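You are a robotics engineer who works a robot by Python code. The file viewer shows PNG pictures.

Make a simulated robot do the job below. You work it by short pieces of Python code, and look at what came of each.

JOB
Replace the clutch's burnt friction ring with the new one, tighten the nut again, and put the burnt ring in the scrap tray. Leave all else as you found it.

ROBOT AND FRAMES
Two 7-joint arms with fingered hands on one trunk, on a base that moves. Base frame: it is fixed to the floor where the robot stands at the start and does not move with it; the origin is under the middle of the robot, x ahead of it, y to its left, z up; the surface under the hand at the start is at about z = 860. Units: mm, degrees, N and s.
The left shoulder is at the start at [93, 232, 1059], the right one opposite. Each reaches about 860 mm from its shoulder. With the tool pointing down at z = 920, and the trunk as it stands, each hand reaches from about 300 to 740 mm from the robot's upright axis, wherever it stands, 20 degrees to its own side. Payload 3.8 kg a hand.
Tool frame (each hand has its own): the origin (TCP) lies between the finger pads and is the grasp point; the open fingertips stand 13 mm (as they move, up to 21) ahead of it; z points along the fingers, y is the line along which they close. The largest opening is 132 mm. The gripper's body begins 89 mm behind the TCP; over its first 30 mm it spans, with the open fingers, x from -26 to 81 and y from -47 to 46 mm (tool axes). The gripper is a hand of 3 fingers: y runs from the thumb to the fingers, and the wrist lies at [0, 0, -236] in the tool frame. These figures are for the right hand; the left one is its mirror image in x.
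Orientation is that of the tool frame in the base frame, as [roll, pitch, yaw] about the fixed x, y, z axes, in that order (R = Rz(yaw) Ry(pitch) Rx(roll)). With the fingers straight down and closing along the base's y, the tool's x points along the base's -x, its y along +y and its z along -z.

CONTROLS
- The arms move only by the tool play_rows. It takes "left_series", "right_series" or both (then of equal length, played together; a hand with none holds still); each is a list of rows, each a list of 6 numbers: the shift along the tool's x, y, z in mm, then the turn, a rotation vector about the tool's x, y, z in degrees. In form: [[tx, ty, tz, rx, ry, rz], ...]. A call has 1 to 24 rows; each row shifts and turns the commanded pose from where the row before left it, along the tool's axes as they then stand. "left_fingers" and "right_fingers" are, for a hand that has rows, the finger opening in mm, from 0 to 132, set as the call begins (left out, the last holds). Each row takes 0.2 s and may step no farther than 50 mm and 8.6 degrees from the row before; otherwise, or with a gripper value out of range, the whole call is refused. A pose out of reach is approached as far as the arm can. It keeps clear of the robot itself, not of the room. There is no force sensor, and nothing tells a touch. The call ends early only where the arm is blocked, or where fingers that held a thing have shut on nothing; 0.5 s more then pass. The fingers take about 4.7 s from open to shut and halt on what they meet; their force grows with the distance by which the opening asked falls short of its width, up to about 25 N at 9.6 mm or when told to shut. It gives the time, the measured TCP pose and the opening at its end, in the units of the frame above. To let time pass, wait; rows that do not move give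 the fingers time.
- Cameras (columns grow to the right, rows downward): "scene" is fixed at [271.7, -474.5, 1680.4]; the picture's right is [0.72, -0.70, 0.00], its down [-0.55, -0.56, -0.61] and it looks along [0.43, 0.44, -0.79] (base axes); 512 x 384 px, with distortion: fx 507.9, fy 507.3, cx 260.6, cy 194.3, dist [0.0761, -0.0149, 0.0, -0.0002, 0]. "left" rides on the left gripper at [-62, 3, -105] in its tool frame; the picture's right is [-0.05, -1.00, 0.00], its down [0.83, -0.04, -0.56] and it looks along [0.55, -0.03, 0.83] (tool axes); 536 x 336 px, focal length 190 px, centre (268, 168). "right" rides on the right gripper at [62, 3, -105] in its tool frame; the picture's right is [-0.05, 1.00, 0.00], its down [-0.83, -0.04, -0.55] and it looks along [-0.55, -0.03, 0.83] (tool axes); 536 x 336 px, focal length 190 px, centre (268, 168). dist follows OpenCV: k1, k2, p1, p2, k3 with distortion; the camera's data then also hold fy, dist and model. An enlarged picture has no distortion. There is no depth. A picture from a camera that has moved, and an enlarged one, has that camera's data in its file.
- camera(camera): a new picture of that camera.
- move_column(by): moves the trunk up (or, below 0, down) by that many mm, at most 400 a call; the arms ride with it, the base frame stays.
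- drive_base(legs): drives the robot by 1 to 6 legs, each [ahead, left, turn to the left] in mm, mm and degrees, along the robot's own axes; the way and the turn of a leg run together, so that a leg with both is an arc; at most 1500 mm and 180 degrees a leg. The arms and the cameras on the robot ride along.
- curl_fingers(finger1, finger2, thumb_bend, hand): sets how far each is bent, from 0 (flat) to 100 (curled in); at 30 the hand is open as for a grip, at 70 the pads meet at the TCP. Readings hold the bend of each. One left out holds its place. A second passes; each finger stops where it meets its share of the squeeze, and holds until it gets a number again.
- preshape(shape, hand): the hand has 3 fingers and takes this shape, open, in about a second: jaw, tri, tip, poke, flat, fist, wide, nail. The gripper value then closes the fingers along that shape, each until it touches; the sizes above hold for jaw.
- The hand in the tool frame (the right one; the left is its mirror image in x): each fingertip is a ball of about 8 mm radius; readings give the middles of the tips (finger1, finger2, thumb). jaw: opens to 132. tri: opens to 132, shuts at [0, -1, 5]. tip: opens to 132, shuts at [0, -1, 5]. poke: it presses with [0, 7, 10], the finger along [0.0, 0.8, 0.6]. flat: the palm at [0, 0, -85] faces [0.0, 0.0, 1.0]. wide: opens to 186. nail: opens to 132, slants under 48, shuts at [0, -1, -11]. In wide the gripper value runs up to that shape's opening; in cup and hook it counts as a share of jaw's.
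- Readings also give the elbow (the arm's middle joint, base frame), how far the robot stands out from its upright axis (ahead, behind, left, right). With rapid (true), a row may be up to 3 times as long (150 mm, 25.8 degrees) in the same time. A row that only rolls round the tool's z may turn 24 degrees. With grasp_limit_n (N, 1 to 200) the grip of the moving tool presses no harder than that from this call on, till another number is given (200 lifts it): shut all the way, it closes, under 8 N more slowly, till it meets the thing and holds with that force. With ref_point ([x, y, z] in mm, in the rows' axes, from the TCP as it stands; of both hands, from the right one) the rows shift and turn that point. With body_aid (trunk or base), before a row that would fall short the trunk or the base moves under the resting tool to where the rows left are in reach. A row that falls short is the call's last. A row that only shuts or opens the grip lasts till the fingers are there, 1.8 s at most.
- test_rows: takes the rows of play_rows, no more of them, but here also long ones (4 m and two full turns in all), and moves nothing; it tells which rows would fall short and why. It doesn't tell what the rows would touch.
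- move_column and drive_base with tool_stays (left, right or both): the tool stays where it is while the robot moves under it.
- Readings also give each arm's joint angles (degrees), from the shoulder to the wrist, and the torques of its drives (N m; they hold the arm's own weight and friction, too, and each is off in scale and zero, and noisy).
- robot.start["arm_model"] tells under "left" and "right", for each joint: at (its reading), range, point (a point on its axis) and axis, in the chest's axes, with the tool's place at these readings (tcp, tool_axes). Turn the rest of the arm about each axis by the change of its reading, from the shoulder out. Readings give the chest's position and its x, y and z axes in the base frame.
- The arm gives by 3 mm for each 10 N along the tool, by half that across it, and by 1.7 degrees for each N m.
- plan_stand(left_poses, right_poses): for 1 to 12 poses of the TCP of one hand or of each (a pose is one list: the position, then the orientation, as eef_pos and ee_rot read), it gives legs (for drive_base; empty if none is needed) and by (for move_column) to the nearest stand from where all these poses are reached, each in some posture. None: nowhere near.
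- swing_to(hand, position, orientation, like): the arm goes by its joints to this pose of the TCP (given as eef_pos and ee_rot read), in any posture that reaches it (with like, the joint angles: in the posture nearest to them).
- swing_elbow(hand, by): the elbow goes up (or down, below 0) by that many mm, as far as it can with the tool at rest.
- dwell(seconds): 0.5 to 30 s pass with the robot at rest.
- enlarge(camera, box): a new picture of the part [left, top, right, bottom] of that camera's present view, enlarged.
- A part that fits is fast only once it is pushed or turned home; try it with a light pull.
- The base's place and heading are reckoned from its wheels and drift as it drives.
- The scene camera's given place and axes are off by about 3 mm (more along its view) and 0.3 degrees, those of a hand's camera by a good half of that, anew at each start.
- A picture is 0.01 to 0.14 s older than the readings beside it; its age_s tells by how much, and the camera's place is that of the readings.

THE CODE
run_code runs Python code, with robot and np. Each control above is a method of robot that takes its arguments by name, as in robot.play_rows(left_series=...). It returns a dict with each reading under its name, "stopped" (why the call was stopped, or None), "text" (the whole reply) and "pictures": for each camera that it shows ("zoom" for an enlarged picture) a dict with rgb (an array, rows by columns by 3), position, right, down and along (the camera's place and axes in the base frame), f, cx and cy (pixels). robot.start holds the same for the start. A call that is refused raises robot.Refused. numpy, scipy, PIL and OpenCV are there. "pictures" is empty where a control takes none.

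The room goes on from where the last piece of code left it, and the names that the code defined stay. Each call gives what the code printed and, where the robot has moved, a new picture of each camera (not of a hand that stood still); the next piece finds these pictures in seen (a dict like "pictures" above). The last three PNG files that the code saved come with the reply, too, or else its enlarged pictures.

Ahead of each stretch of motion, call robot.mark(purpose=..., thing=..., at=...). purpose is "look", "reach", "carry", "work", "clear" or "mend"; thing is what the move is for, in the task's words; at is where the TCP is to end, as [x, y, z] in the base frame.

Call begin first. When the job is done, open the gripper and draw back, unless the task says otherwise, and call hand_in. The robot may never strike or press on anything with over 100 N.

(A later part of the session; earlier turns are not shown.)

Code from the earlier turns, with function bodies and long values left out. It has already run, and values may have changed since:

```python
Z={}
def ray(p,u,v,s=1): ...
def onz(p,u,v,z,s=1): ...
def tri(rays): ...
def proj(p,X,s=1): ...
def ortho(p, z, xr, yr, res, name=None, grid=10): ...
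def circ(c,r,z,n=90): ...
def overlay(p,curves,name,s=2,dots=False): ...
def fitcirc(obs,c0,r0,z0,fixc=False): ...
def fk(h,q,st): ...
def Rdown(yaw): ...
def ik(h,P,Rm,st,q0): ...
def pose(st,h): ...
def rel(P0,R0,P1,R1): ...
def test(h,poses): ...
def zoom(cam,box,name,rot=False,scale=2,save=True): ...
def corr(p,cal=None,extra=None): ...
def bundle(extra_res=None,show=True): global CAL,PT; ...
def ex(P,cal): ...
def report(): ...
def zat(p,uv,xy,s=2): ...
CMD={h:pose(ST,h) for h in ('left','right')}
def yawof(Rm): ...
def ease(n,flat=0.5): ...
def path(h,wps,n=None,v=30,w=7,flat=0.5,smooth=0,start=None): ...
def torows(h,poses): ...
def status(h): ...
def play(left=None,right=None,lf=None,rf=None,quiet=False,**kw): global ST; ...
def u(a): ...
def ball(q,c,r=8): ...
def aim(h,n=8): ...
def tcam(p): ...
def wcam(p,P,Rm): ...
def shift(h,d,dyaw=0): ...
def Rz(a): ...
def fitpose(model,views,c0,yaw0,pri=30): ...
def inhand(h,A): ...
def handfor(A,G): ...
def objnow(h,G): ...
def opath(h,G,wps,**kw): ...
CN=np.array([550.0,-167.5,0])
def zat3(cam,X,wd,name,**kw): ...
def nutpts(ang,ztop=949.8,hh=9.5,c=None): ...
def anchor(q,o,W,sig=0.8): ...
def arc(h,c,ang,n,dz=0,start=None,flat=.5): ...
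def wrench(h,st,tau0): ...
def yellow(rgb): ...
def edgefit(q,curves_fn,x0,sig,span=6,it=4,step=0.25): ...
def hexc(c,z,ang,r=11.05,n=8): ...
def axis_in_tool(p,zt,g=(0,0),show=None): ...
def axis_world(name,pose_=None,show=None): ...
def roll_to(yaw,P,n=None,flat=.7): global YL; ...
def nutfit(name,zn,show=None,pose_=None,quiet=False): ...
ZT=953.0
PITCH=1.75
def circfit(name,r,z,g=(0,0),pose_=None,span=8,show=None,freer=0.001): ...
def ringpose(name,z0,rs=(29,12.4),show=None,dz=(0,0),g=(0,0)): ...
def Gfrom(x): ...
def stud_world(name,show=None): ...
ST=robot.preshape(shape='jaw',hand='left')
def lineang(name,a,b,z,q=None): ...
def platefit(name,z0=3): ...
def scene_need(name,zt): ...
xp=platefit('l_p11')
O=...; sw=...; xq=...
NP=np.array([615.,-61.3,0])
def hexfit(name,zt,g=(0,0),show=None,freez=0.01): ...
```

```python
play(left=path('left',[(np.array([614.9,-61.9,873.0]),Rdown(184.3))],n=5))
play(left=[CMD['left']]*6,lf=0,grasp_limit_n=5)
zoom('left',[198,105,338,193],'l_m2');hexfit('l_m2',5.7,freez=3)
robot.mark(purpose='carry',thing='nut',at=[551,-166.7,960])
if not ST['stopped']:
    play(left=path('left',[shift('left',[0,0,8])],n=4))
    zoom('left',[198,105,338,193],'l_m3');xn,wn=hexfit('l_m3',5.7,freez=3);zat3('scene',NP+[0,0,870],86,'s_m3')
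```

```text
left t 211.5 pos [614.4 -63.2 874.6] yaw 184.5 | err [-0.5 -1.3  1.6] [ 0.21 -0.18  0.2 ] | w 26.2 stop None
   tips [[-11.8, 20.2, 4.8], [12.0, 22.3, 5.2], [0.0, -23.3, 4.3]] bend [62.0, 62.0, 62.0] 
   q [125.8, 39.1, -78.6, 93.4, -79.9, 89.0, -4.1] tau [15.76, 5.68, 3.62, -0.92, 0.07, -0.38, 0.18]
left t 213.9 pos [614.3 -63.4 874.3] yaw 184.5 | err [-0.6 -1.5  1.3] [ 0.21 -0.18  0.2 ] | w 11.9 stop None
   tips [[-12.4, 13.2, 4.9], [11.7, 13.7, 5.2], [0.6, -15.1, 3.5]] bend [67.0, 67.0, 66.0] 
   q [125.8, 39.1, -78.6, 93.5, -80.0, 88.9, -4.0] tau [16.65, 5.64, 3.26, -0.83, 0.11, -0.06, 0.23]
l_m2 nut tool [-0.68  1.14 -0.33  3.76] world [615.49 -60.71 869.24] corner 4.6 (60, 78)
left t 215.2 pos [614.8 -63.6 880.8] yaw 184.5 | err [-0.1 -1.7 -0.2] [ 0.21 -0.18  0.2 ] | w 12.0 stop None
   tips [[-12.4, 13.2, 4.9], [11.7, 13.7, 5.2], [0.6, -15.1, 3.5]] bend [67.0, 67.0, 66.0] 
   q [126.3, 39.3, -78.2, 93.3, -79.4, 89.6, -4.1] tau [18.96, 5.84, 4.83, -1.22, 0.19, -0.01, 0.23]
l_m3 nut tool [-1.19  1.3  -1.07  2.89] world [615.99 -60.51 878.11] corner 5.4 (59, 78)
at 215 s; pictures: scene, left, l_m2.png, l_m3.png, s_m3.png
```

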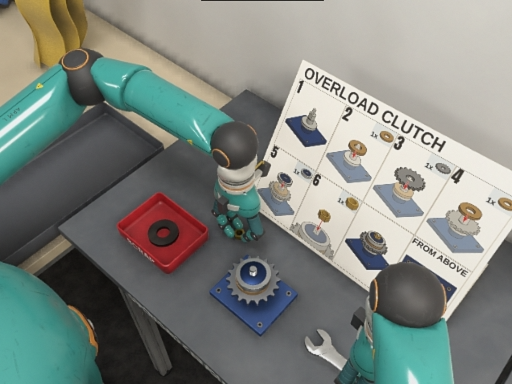

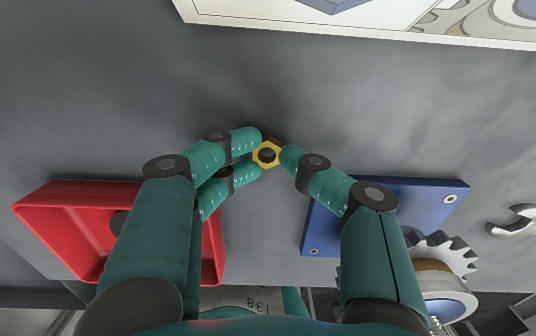

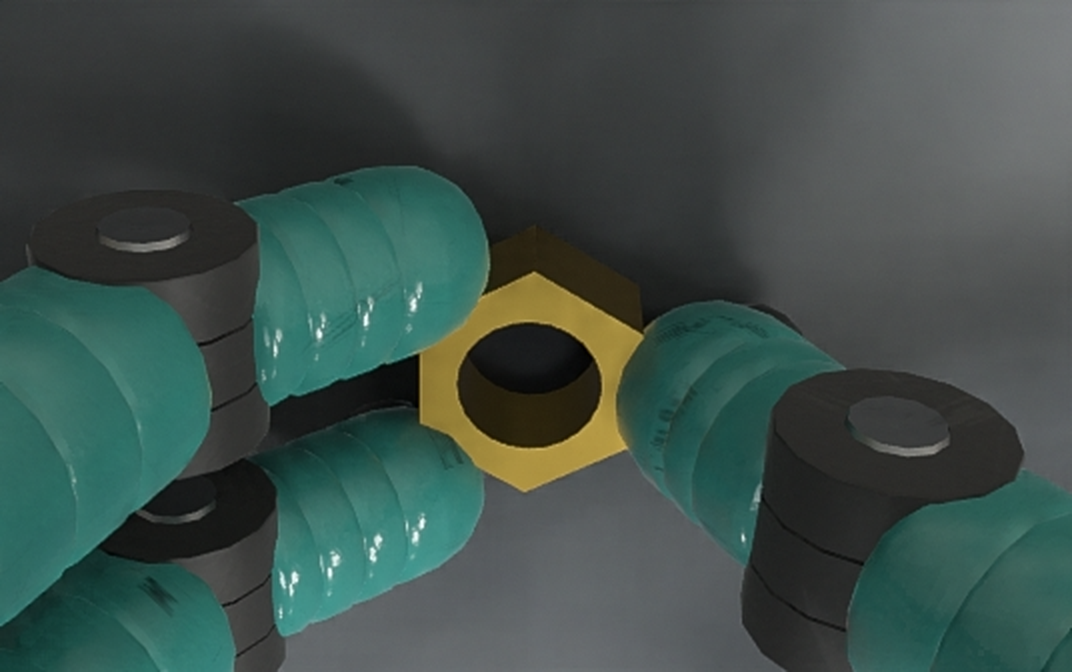

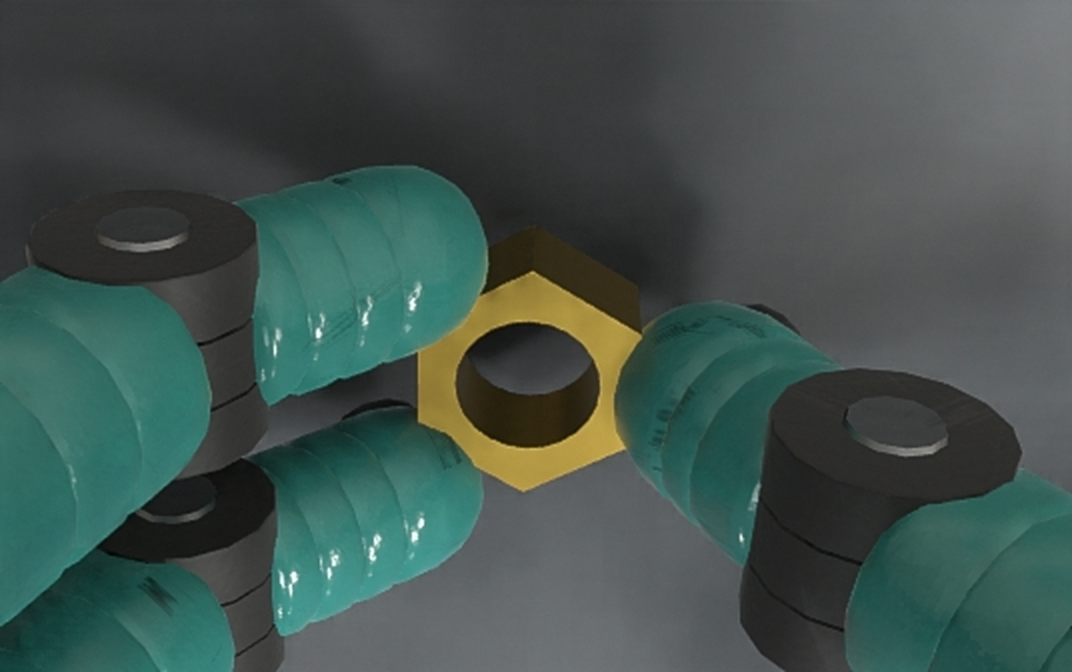

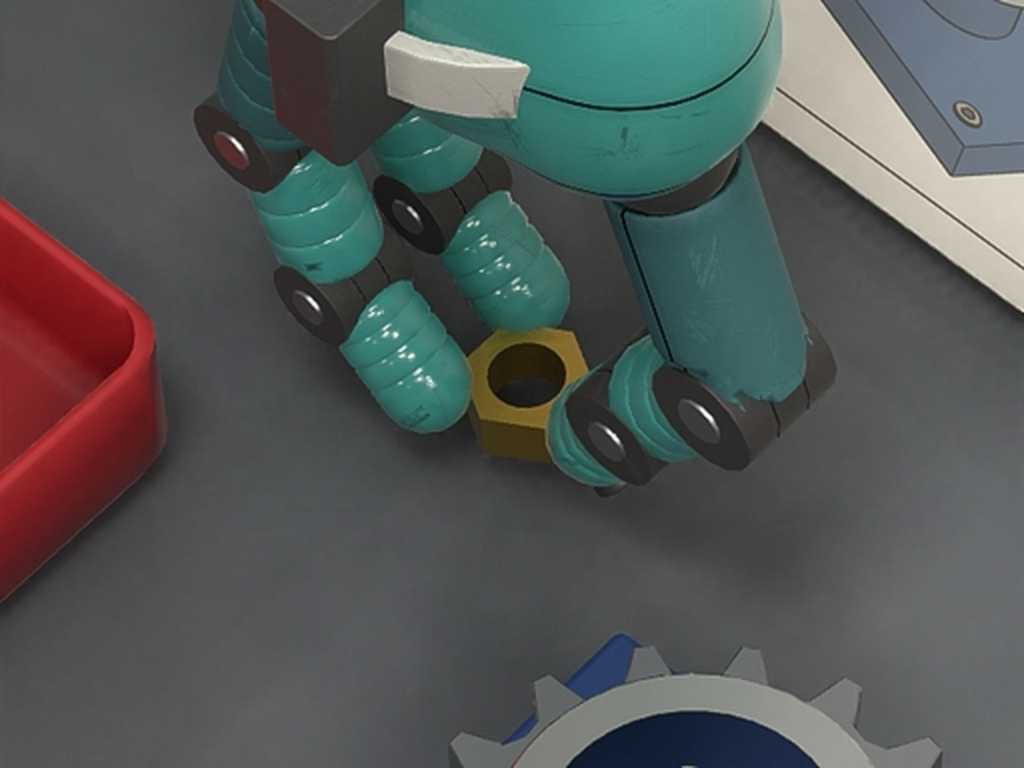

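```python
xn,_=hexfit('l_m3',5.7);Gn=(np.array([xn[0],xn[1],5.7]),np.eye(3));O=objnow('left',Gn)
C2=np.array([550.8,-166.6,0])
pl=opath('left',Gn,[(O[0]+[-4,-6,60],Rdown(235)),(C2+[26,42,975],Rdown(290)),(C2+[0,0,973],Rdown(340)),(C2+[0,0,965],Rdown(350))],n=24,smooth=.9,flat=.7,v=12)
rows=np.array(torows('left',pl));print(np.linalg.norm(rows[:,3:],axis=1).max());print(robot.test_rows(left_series=rows.tolist())['text'])
play(left=pl);YL=350
zoom('left',[198,105,338,193],'l_m4');xn,wn=hexfit('l_m4',5.7);zat3('scene',CN+[0,0,955],86,'s_m4');zat3('right',CN+[0,0,950],90,'r_m4')
```

```text
l_m3 nut tool [ 0.43  1.25 -0.67  5.7 ] world [614.37 -60.68 875.3 ] corner 5.0 (42, 78)
8.104891304347863
every row is in reach
left fingertips at the last pose, as now bent (base frame): [[537.0, -177.0, 965.0], [560.0, -181.0, 965.0], [553.0, -151.0, 966.0]]
left t 220.2 pos [ 551.9 -165.7  970.3] yaw 349.8 | err [ 1.31 -0.41 -0.4 ] [ 0.31  0.05 -0.2 ] | w 12.7 stop None
   tips [[-12.4, 13.2, 4.9], [11.6, 11.7, 4.9], [0.6, -15.1, 3.5]] bend [67.0, 68.0, 66.0] 
   q [150.9, 26.1, -90.7, 82.6, -56.9, 83.4, 163.8] tau [17.35, 8.04, 3.64, -2.85, 0.26, -0.25, 0.22]
l_m4 nut tool [ 0.46  0.85 -2.13  5.7 ] world [ 550.9  -166.21  965.  ] corner 52.1 (33, 78)
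at 220 s; pictures: scene, left, l_m4.png, s_m4.png, r_m4.png
```

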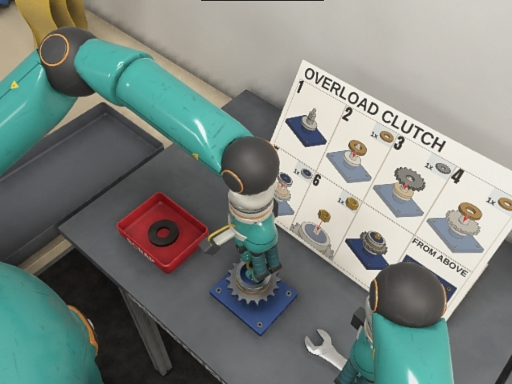

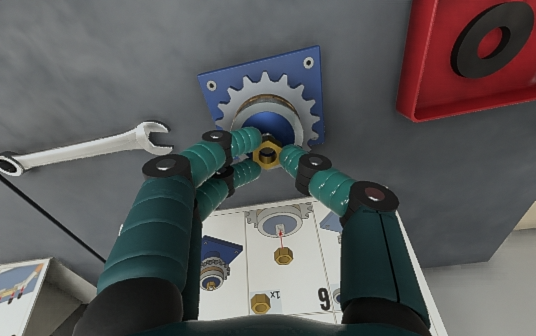

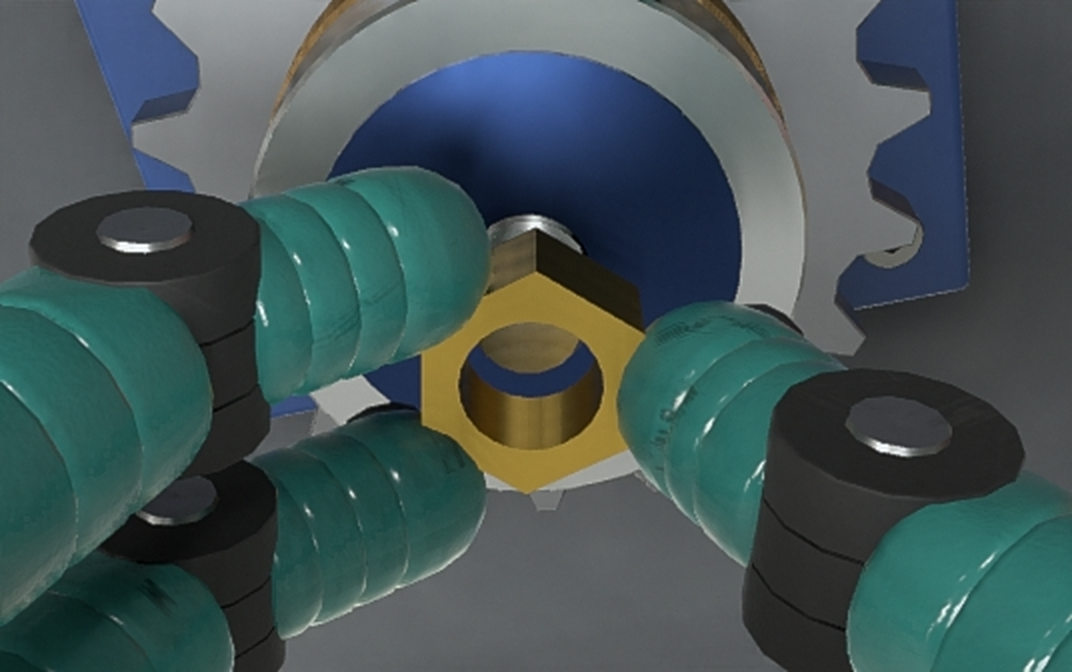

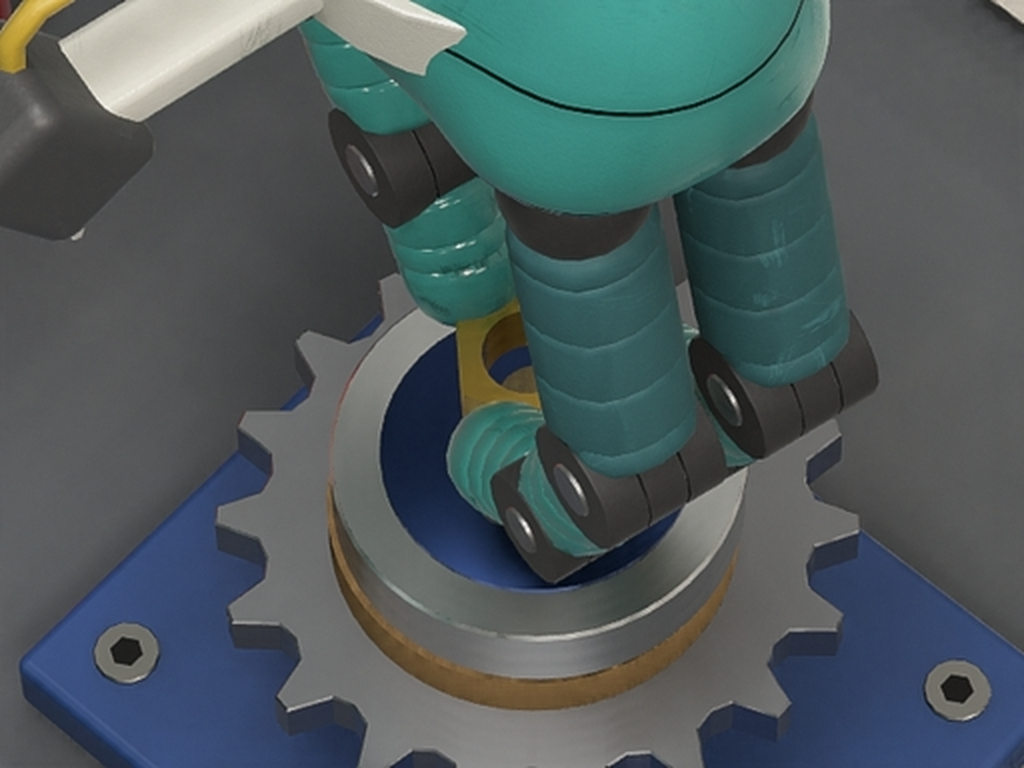

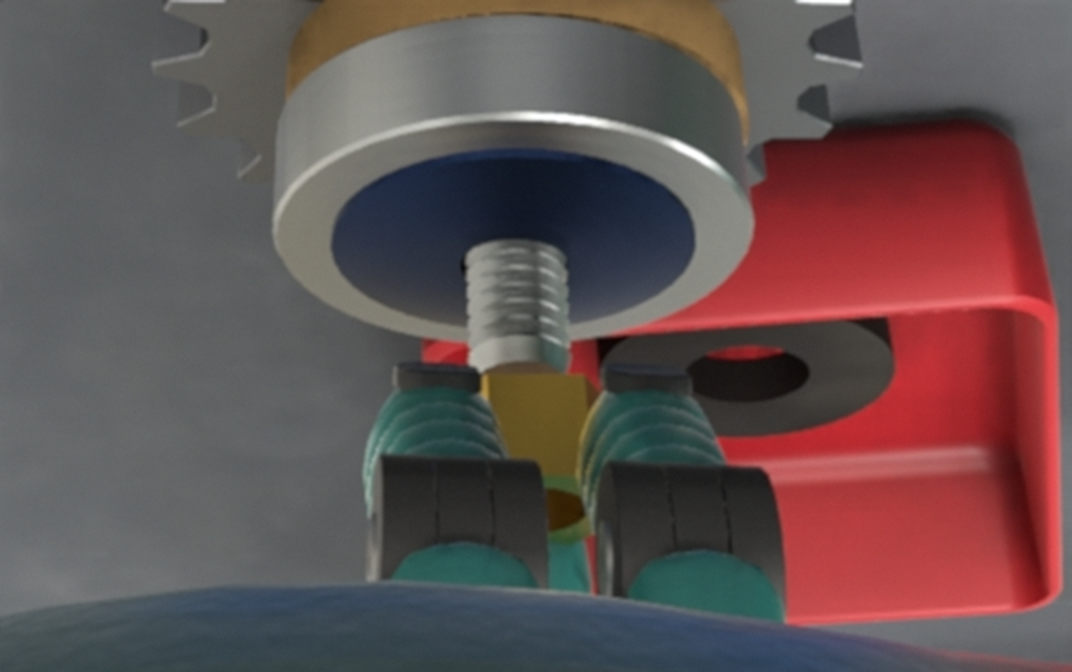

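```python
q=tcam(Z['l_m4']);P,Rm=CMD['left'];e=onz(q,528,373,P[2]-ZT,2);print('stud tool by edge',e-[4.85,0,0])
b=edgefit(q,lambda x:[circ(x,4.85,P[2]-ZT,60)[np.r_[50:59,0:10]]],e[:2]-[4.85,0],[3,3],span=2);print(b)
hb=edgefit(q,lambda x:[circ(x,6.1,15.0,60)[np.r_[50:59,0:10]]],xn[:2],[3,3],span=3);print('bore bottom',hb)
need=Rm@np.r_[b[0]-hb[0],0];print(need)
if np.linalg.norm(need)<1.5:
    play(left=path('left',[shift('left',need*.8+[0,0,-2]),shift('left',need*.8+[0,0,-10.3])],n=6))
    zoom('left',[198,105,338,193],'l_m5');w,zn,wa=nutfit('l_m5',955.3,show='ov');zat3('right',CN+[0,0,950],90,'r_m5')
```

```text
stud tool by edge [ 0.97  1.01 17.7 ]
(array([0.99, 1.22]), 19, 19)
bore bottom (array([0.83, 1.03]), 18, 19)
[ 0.12 -0.21  0.  ]
left t 221.5 pos [ 552.1 -167.3  959.6] yaw 349.7 | err [ 1.41 -1.84 -0.8 ] [ 0.3  -0.05 -0.3 ] | w 12.8 stop None
   tips [[-11.9, 12.1, 5.3], [11.6, 11.7, 4.9], [-0.9, -15.2, 4.7]] bend [68.0, 68.0, 66.0] 
   q [150.1, 25.9, -91.2, 83.3, -57.7, 82.2, 164.1] tau [16.79, 7.92, 3.54, -2.7, 0.52, -0.13, 0.2]
l_m5 yaw 350.0 stud tool [0.37 0.81] nut [0.58 0.92] world [ 550.91 -166.32] | nut top 955.69 lead 1.4 corner 51.4 27 (40, 68)
at 222 s; pictures: scene, left, l_m5.png, ov.png, r_m5.png
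```

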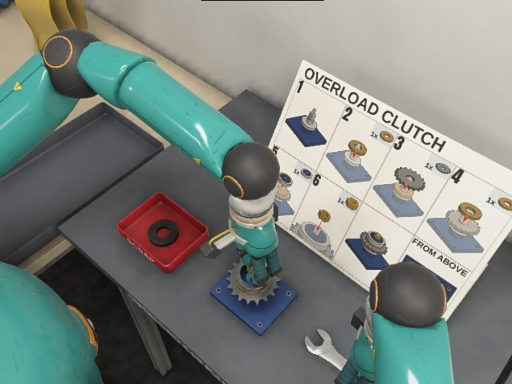

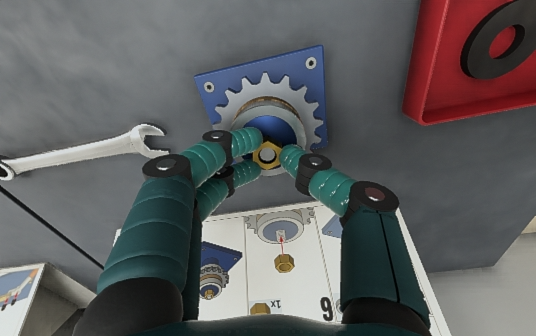

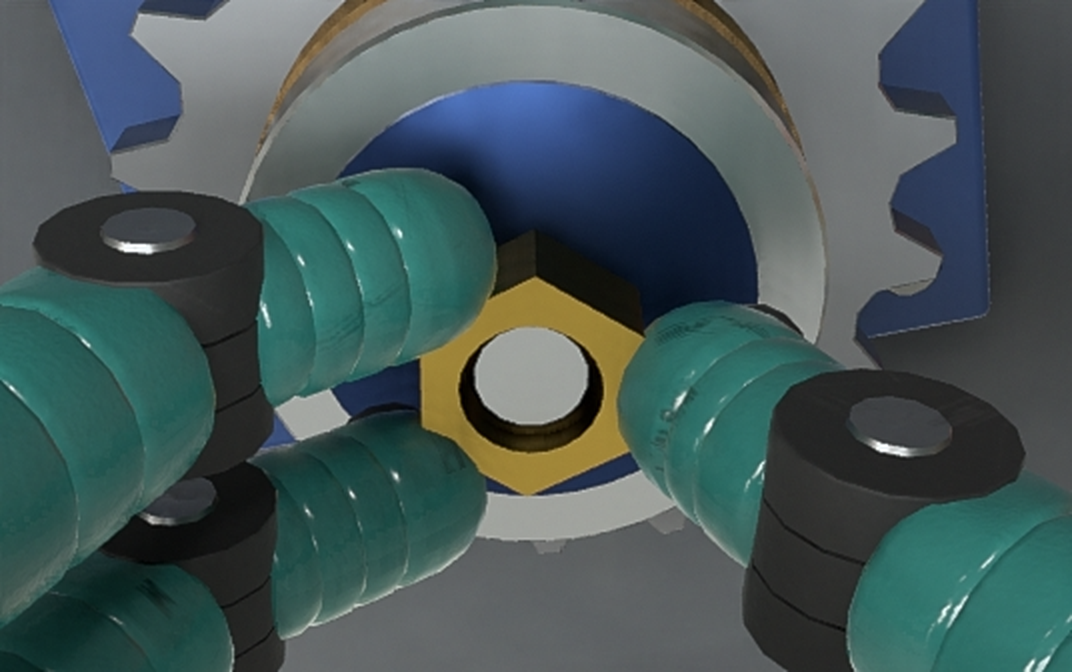

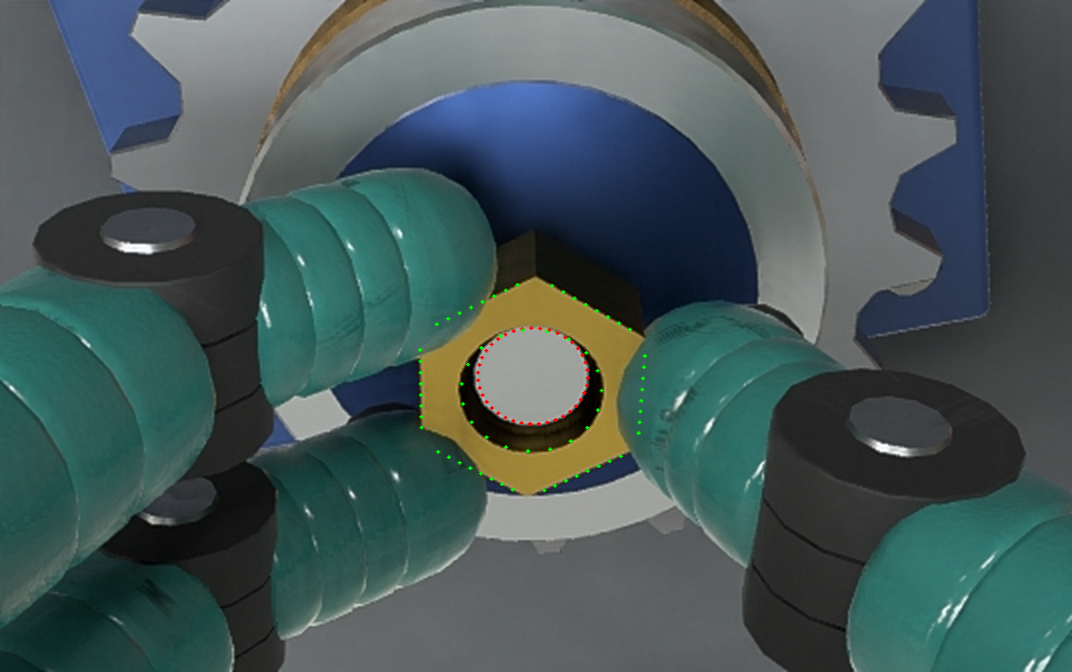

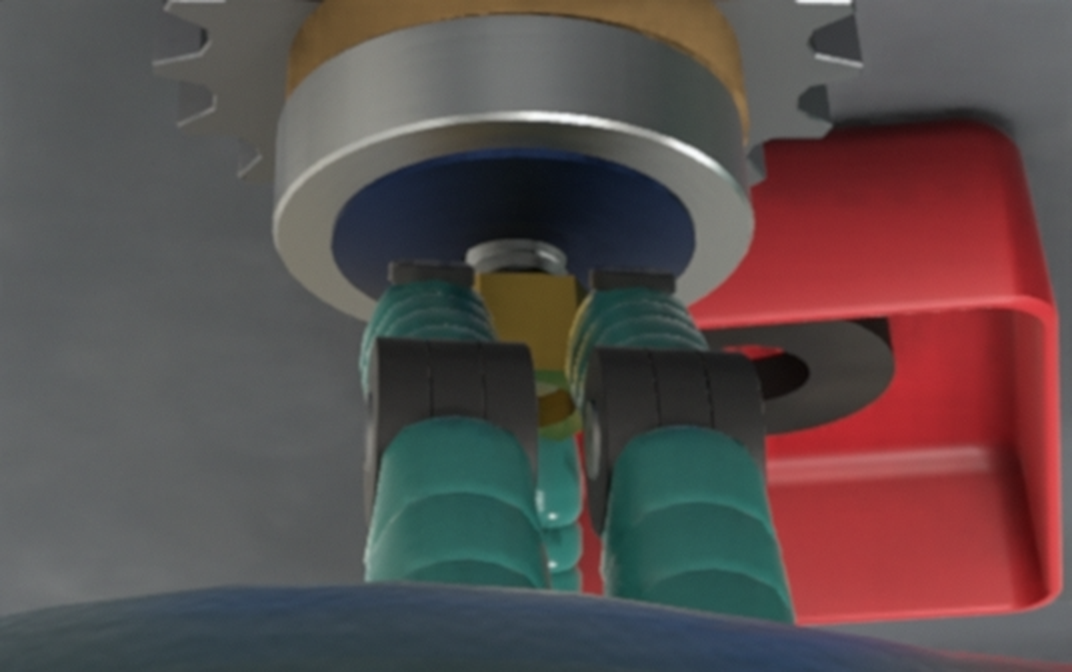

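```python
robot.mark(purpose='work',thing='nut',at=[551,-166.6,954])
s0=shift('left',[0,0,-0.9]);CA=np.array([551.0,-166.4,0]);d=325
pl=[s0]+arc('left',CA,-d,19,dz=-PITCH*d/360,start=s0,flat=.7)
try:
    play(left=pl,grasp_limit_n=8);YL-=d
except robot.Refused as e:
    print(e)
zoom('left',[198,105,338,193],'l_m6');w,zn,wa=nutfit('l_m6',953.8,show='ov');zat3('right',CN+[0,0,950],90,'r_m6')
```

```text
left t 225.9 pos [ 550.5 -166.2  958.8] yaw 24.7 | err [ 0.3  -0.39  0.88] [ 0.35 -0.28 -0.3 ] | w 11.6 stop None
   tips [[-11.9, 12.1, 5.3], [11.6, 11.7, 4.9], [-0.2, -14.6, 3.5]] bend [68.0, 68.0, 66.0] 
   q [132.0, 21.9, -65.2, 83.4, -79.1, 102.0, -153.0] tau [16.37, 5.85, 3.63, -0.8, 0.12, -0.08, 0.2]
l_m6 yaw 25.0 stud tool [-0.04  1.32] nut [0.14 1.43] world [ 550.72 -167.02] | nut top 954.13 lead 2.3 corner 27.3 26 (39, 68)
at 226 s; pictures: scene, left, l_m6.png, ov.png, r_m6.png
```

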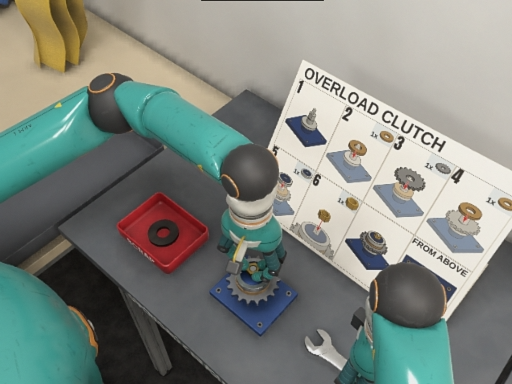

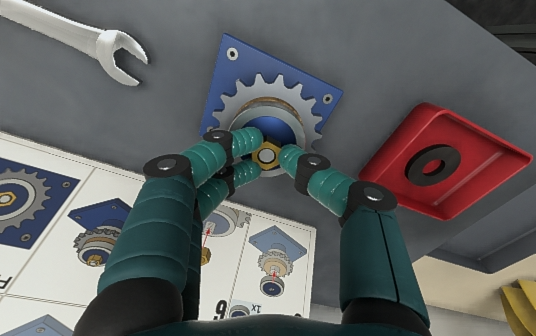

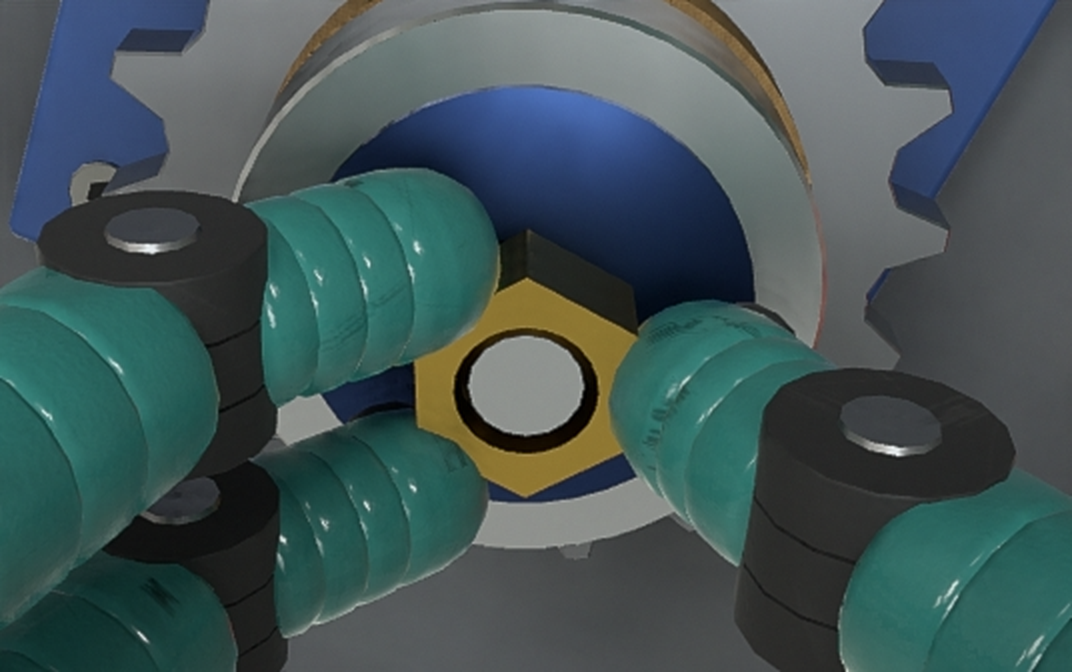

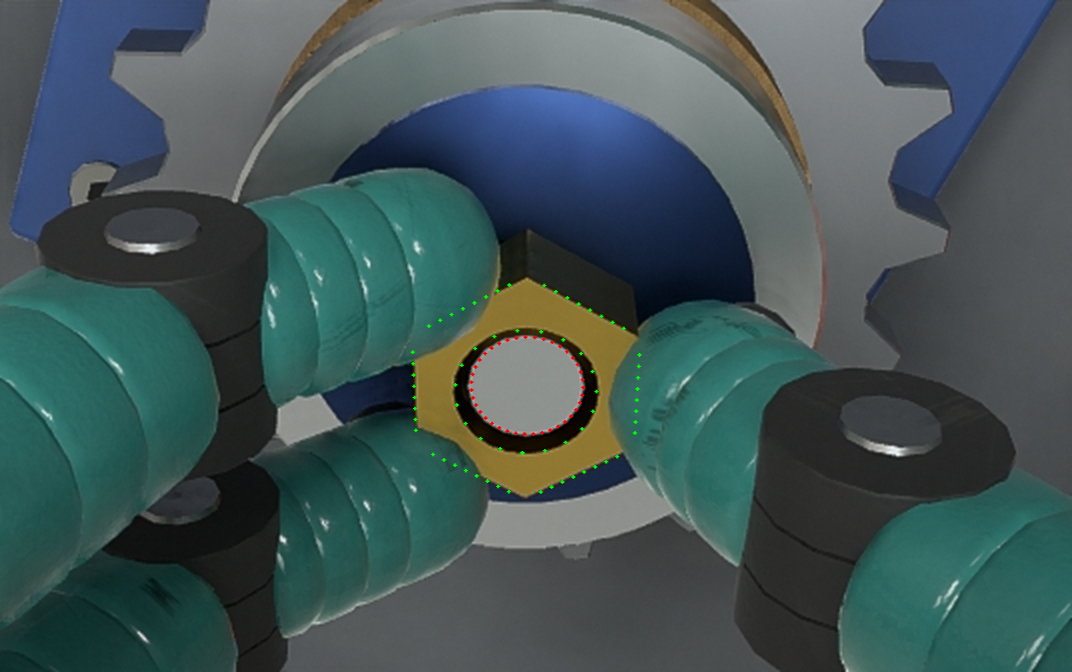

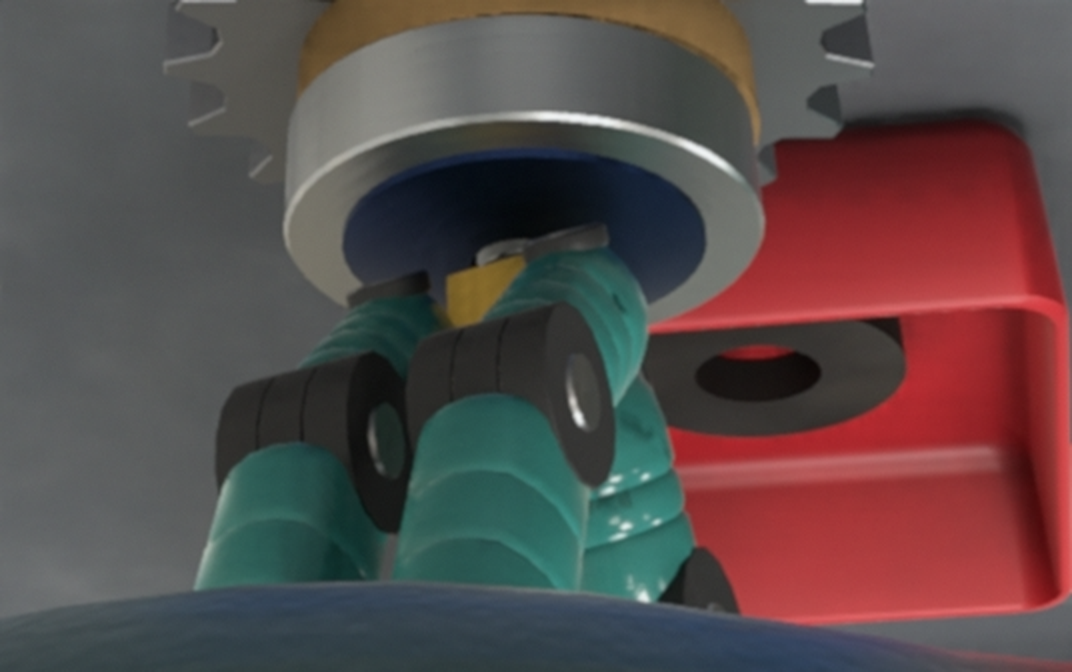

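```python
CL=np.array([551.0,-166.7,0])
for k in range(2):
    y0=352-((352-wa)%60)
    play(left=[CMD['left']]+roll_to(y0,CL+[0,0,zn+3.3]),lf=27,quiet=True,grasp_limit_n=10)
    zoom('left',[198,105,338,193],'l_u',save=False);zp=zn;w,zn,wa=nutfit('l_u',zn)
    if abs(zn-zp)>0.8 or ST['stopped']: print('check');break
    zn=(zn+zp)/2;d=y0-22
    ok=play(left=[CMD['left']]+roll_to(YL-d,CMD['left'][0]+[0,0,-PITCH*d/360]),lf=13,quiet=True)
    zoom('left',[198,105,338,193],'l_v');zp=zn-PITCH*d/360;w,zn,wa=nutfit('l_v',zp)
    print('   ',ST['left_fingertips'],ST['left_joint angles'],ST['left_joint torques'][4:])
    if abs(zn-zp)>0.8 or not ok: print('check');break
    zn=(zn+zp)/2
print(zn);zat3('right',CN+[0,0,948],90,'r_m7')
```

```text
l_u yaw 327.3 stud tool [ 0.61 -0.41] nut [ 0.65 -0.28] world [ 551.73 -166.69] | nut top 954.20 lead -0.3 corner 27.1 20 (59, 68)
l_v yaw 22.0 stud tool [0.51 1.  ] nut [0.52 1.13] world [ 551.85 -167.43] | nut top 952.68 lead 6.2 corner 28.2 27 (47, 68)
    [[-12.0, 13.6, 3.5], [12.0, 15.2, 4.1], [-0.1, -15.0, 4.9]] [132.2, 21.8, -65.6, 83.2, -78.9, 101.8, -156.0] [-0.79, -0.64, 0.19]
l_u yaw 328.2 stud tool [ 0.15 -0.15] nut [ 0.04 -0.29] world [ 551.2  -166.65] | nut top 952.50 lead 0.3 corner 28.5 22 (61, 68)
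l_v yaw 22.0 stud tool [-0.57  0.18] nut [-0.59  0.21] world [ 550.54 -167.08] | nut top 951.07 lead 12.0 corner 34.0 38 (43, 68)
    [[-11.4, 13.3, 4.3], [12.2, 13.2, 4.9], [-0.4, -16.9, 4.3]] [130.9, 21.5, -64.5, 83.7, -80.4, 102.3, -155.6] [0.11, -0.41, 0.17]
951.0890921567304
at 244 s; pictures: scene, l_v.png, r_m7.png
```

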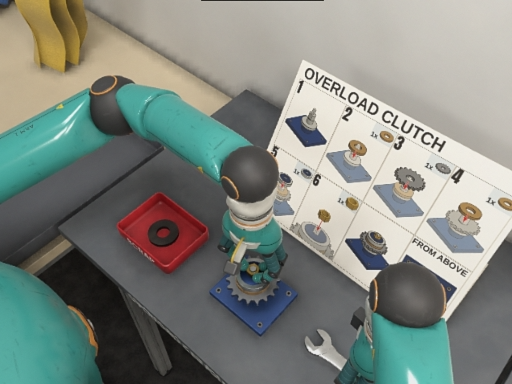

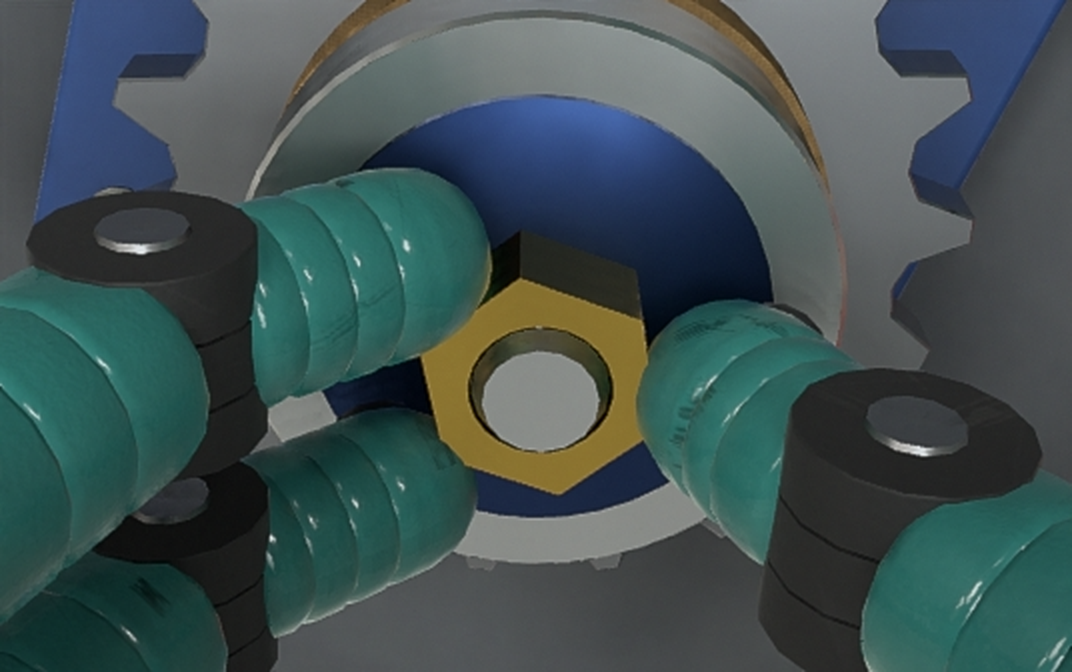

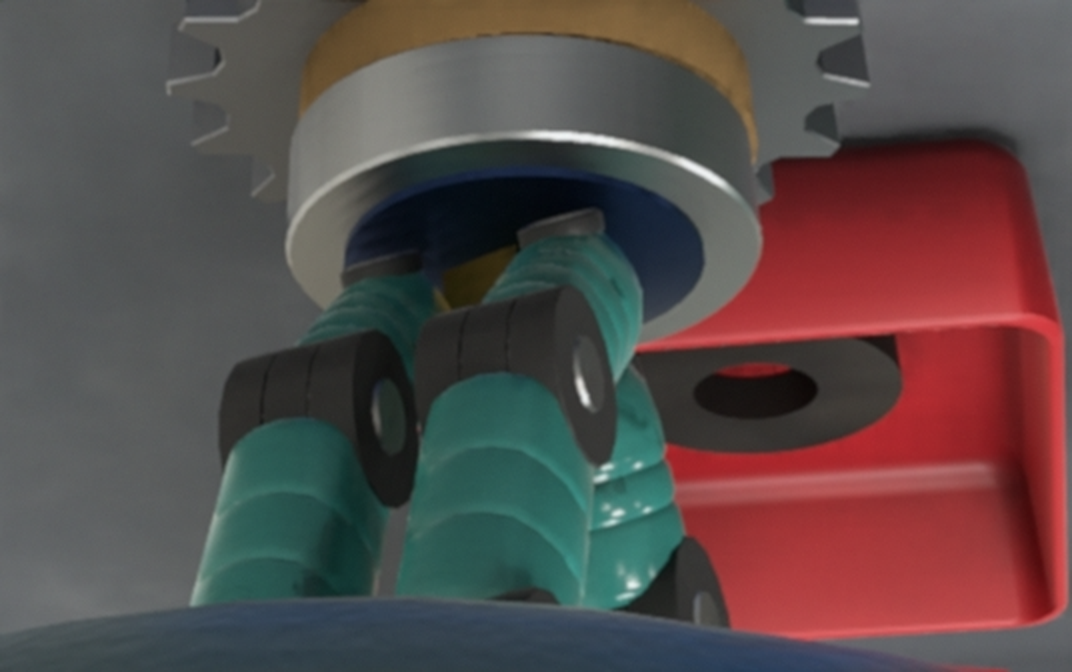

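```python
play(left=[CMD['left']]+roll_to(240+wa,CL+[0,0,954.2]),lf=27,quiet=True)
zoom('left',[198,105,338,193],'l_u',save=False);w,zn_,wa=nutfit('l_u',zn);print(ST['left_joint torques'])
play(left=[CMD['left']]*2+roll_to(YL-110,CMD['left'][0]+[0,0,-0.3]),lf=12,quiet=True,grasp_limit_n=15)
tot=110
for k in range(5):
    zoom('left',[198,105,338,193],'l_v');w,zn_,wa=nutfit('l_v',zn-PITCH*tot/360);lead=(wa-YL+30)%60-30
    print('  ',tot,ST['left_width'],ST['left_fingertips'],ST['left_joint torques'][4:])
    if k and abs((wa-wp+30)%60-30)<9: break
    if lead>22 or lead<-15 or ST['left_joint torques'][6]<0.02: break
    wp=wa;play(left=roll_to(YL-18,CMD['left'][0],n=2),quiet=True);tot+=18
zat3('right',CN+[0,0,945],90,'r_m8')
```

```text
l_u yaw 274.0 stud tool [-1.11 -0.25] nut [-1.03 -0.19] world [ 551.17 -165.57] | nut top 951.23 lead 0.3 corner 34.3 35 (54, 68)
[16.14, 7.95, 3.77, -2.64, 0.03, -0.15, 0.18]
l_v yaw 164.0 stud tool [-0.63  0.18] nut [-0.49  0.14] world [ 551.65 -166.7 ] | nut top 950.79 lead 1.8 corner 45.8 27 (36, 68)
   110 15.0 [[-12.6, 15.1, 4.5], [11.6, 10.6, 3.1], [-0.2, -16.0, 3.6]] [-0.7, 0.35, 0.13]
l_v yaw 146.0 stud tool [-0.81  0.69] nut [-0.71  0.7 ] world [ 552.06 -166.58] | nut top 950.65 lead 3.8 corner 29.8 38 (40, 68)
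   128 13.0 [[-12.1, 15.9, 5.5], [11.9, 11.3, 4.0], [-0.2, -16.0, 3.6]] [-0.36, -0.08, 0.19]
l_v yaw 128.0 stud tool [0.84 0.39] nut [0.97 0.38] world [ 550.79 -165.8 ] | nut top 950.61 lead 18.6 corner 26.6 35 (43, 68)
   146 15.7 [[-11.5, 14.8, 5.2], [12.0, 14.5, 3.6], [-0.6, -17.2, 4.1]] [0.11, 0.08, 0.19]
at 253 s; pictures: scene, left, l_v.png, r_m8.png
```

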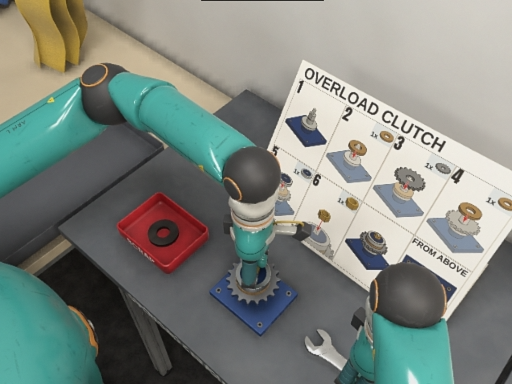

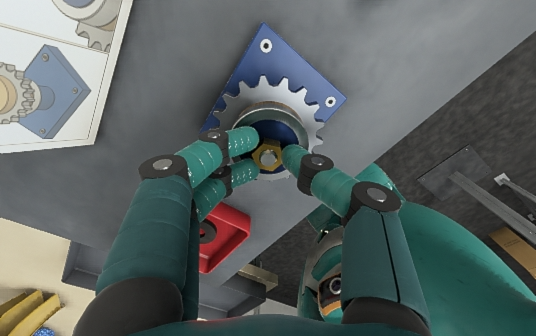

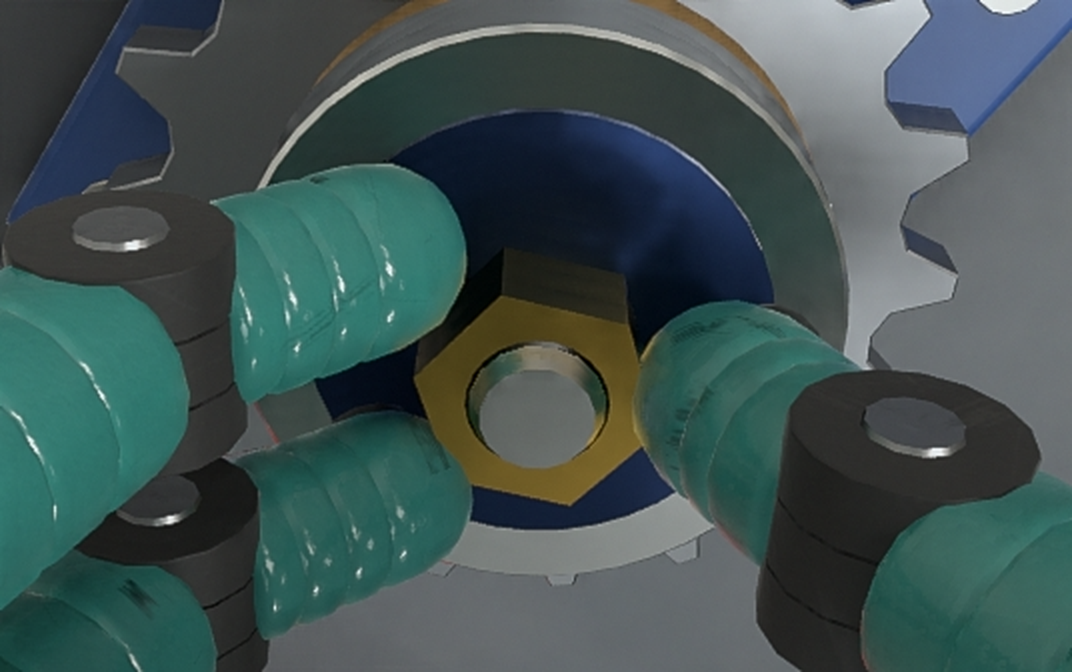

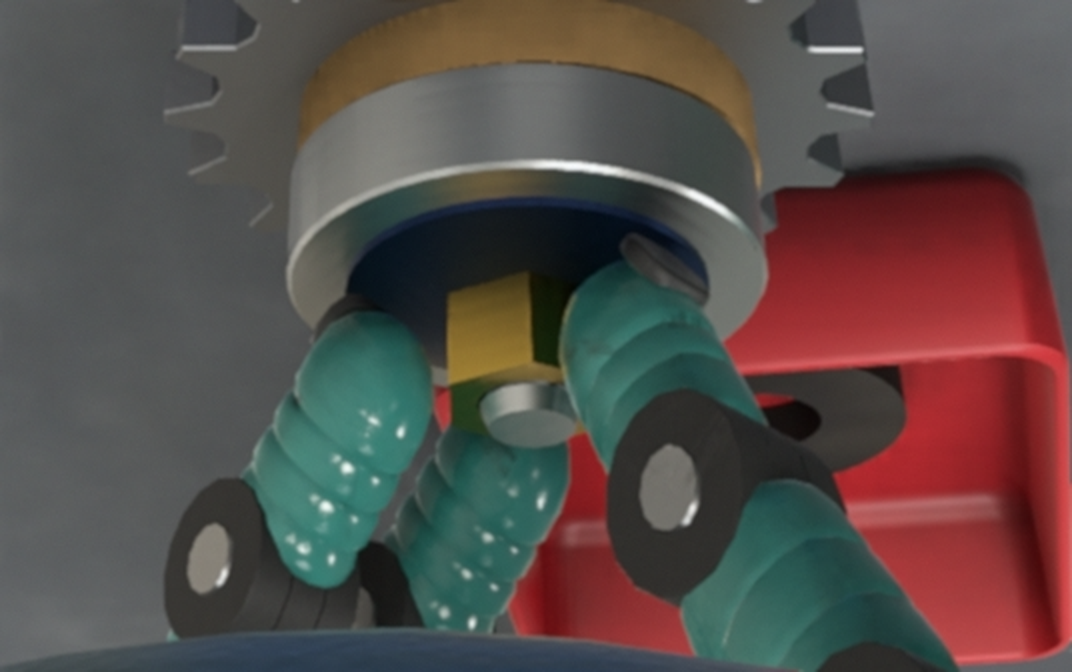

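```python
play(left=roll_to(YL-18,CMD['left'][0],n=3),lf=0,quiet=True);tot+=18
zoom('left',[198,105,338,193],'l_v');w,zn_,wa=nutfit('l_v',950.5)
print('  ',tot,ST['left_width'],ST['left_fingertips'],ST['left_joint torques'][4:])
```

```text
l_v yaw 110.0 stud tool [1.29 0.68] nut [1.27 0.6 ] world [ 551.2  -165.25] | nut top 950.46 lead 22.4 corner 12.4 31 (39, 68)
   164 15.0 [[-11.0, 14.2, 4.6], [12.1, 14.0, 4.3], [0.3, -16.0, 3.6]] [0.54, 0.61, 0.12]
at 254 s; pictures: scene, left, l_v.png
```

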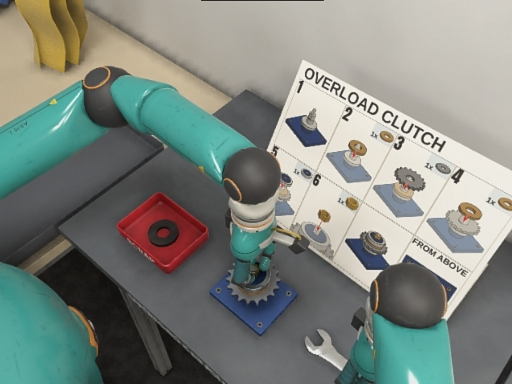

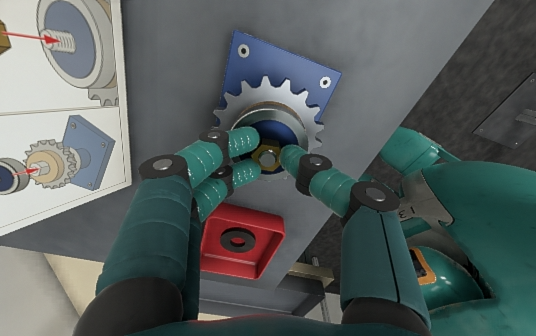

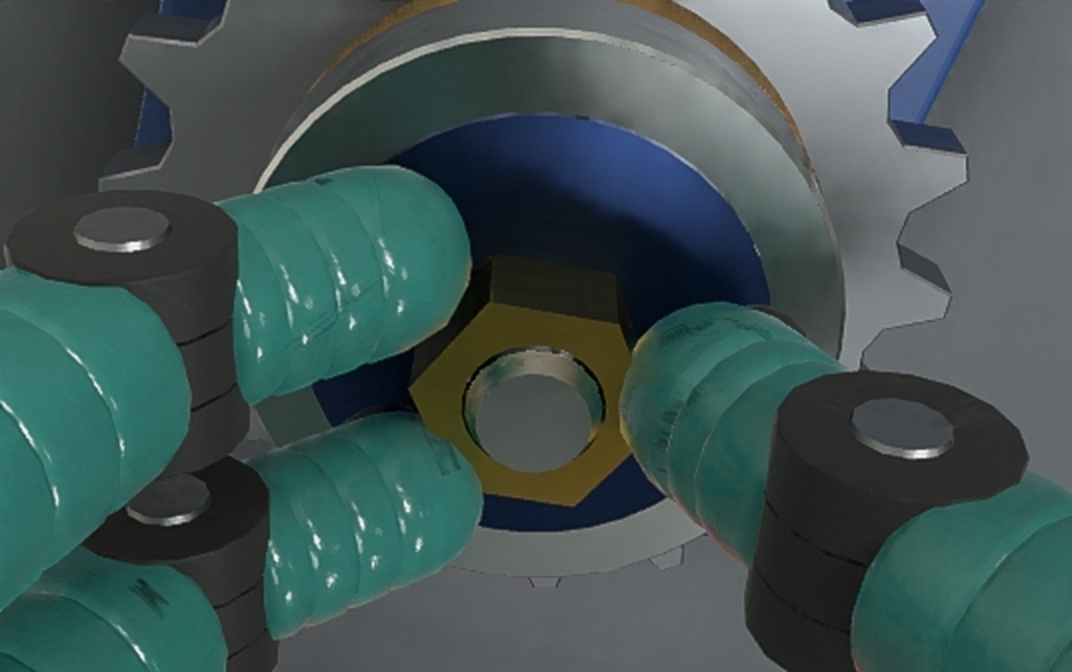

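```python
for k in range(4):
    wp=wa;play(left=roll_to(YL-18,CMD['left'][0],n=3),quiet=True);tot+=18
    zoom('left',[198,105,338,193],'l_v');w,zn_,wa=nutfit('l_v',950.4)
    print('  ',tot,ST['left_width'],ST['left_fingertips'],ST['left_joint torques'][4:])
    if abs((wa-wp+30)%60-30)<8 or ST['stopped']: break
```

```text
l_v yaw 92.0 stud tool [1.15 0.98] nut [1.14 0.81] world [ 551.94 -165.52] | nut top 950.39 lead 25.3 corner 57.3 33 (32, 68)
   182 15.1 [[-11.4, 14.9, 4.9], [12.1, 14.0, 4.3], [0.3, -16.0, 3.6]] [-0.02, 0.32, 0.05]
l_v yaw 74.0 stud tool [-0.88  0.98] nut [-0.89  0.93] world [ 551.7  -167.81] | nut top 950.39 lead -18.9 corner 55.1 33 (36, 68)
   200 14.4 [[-11.7, 16.2, 6.1], [12.0, 10.1, 4.6], [-0.1, -15.3, 3.3]] [-0.32, -0.67, 0.18]
at 256 s; pictures: scene, left, l_v.png
```

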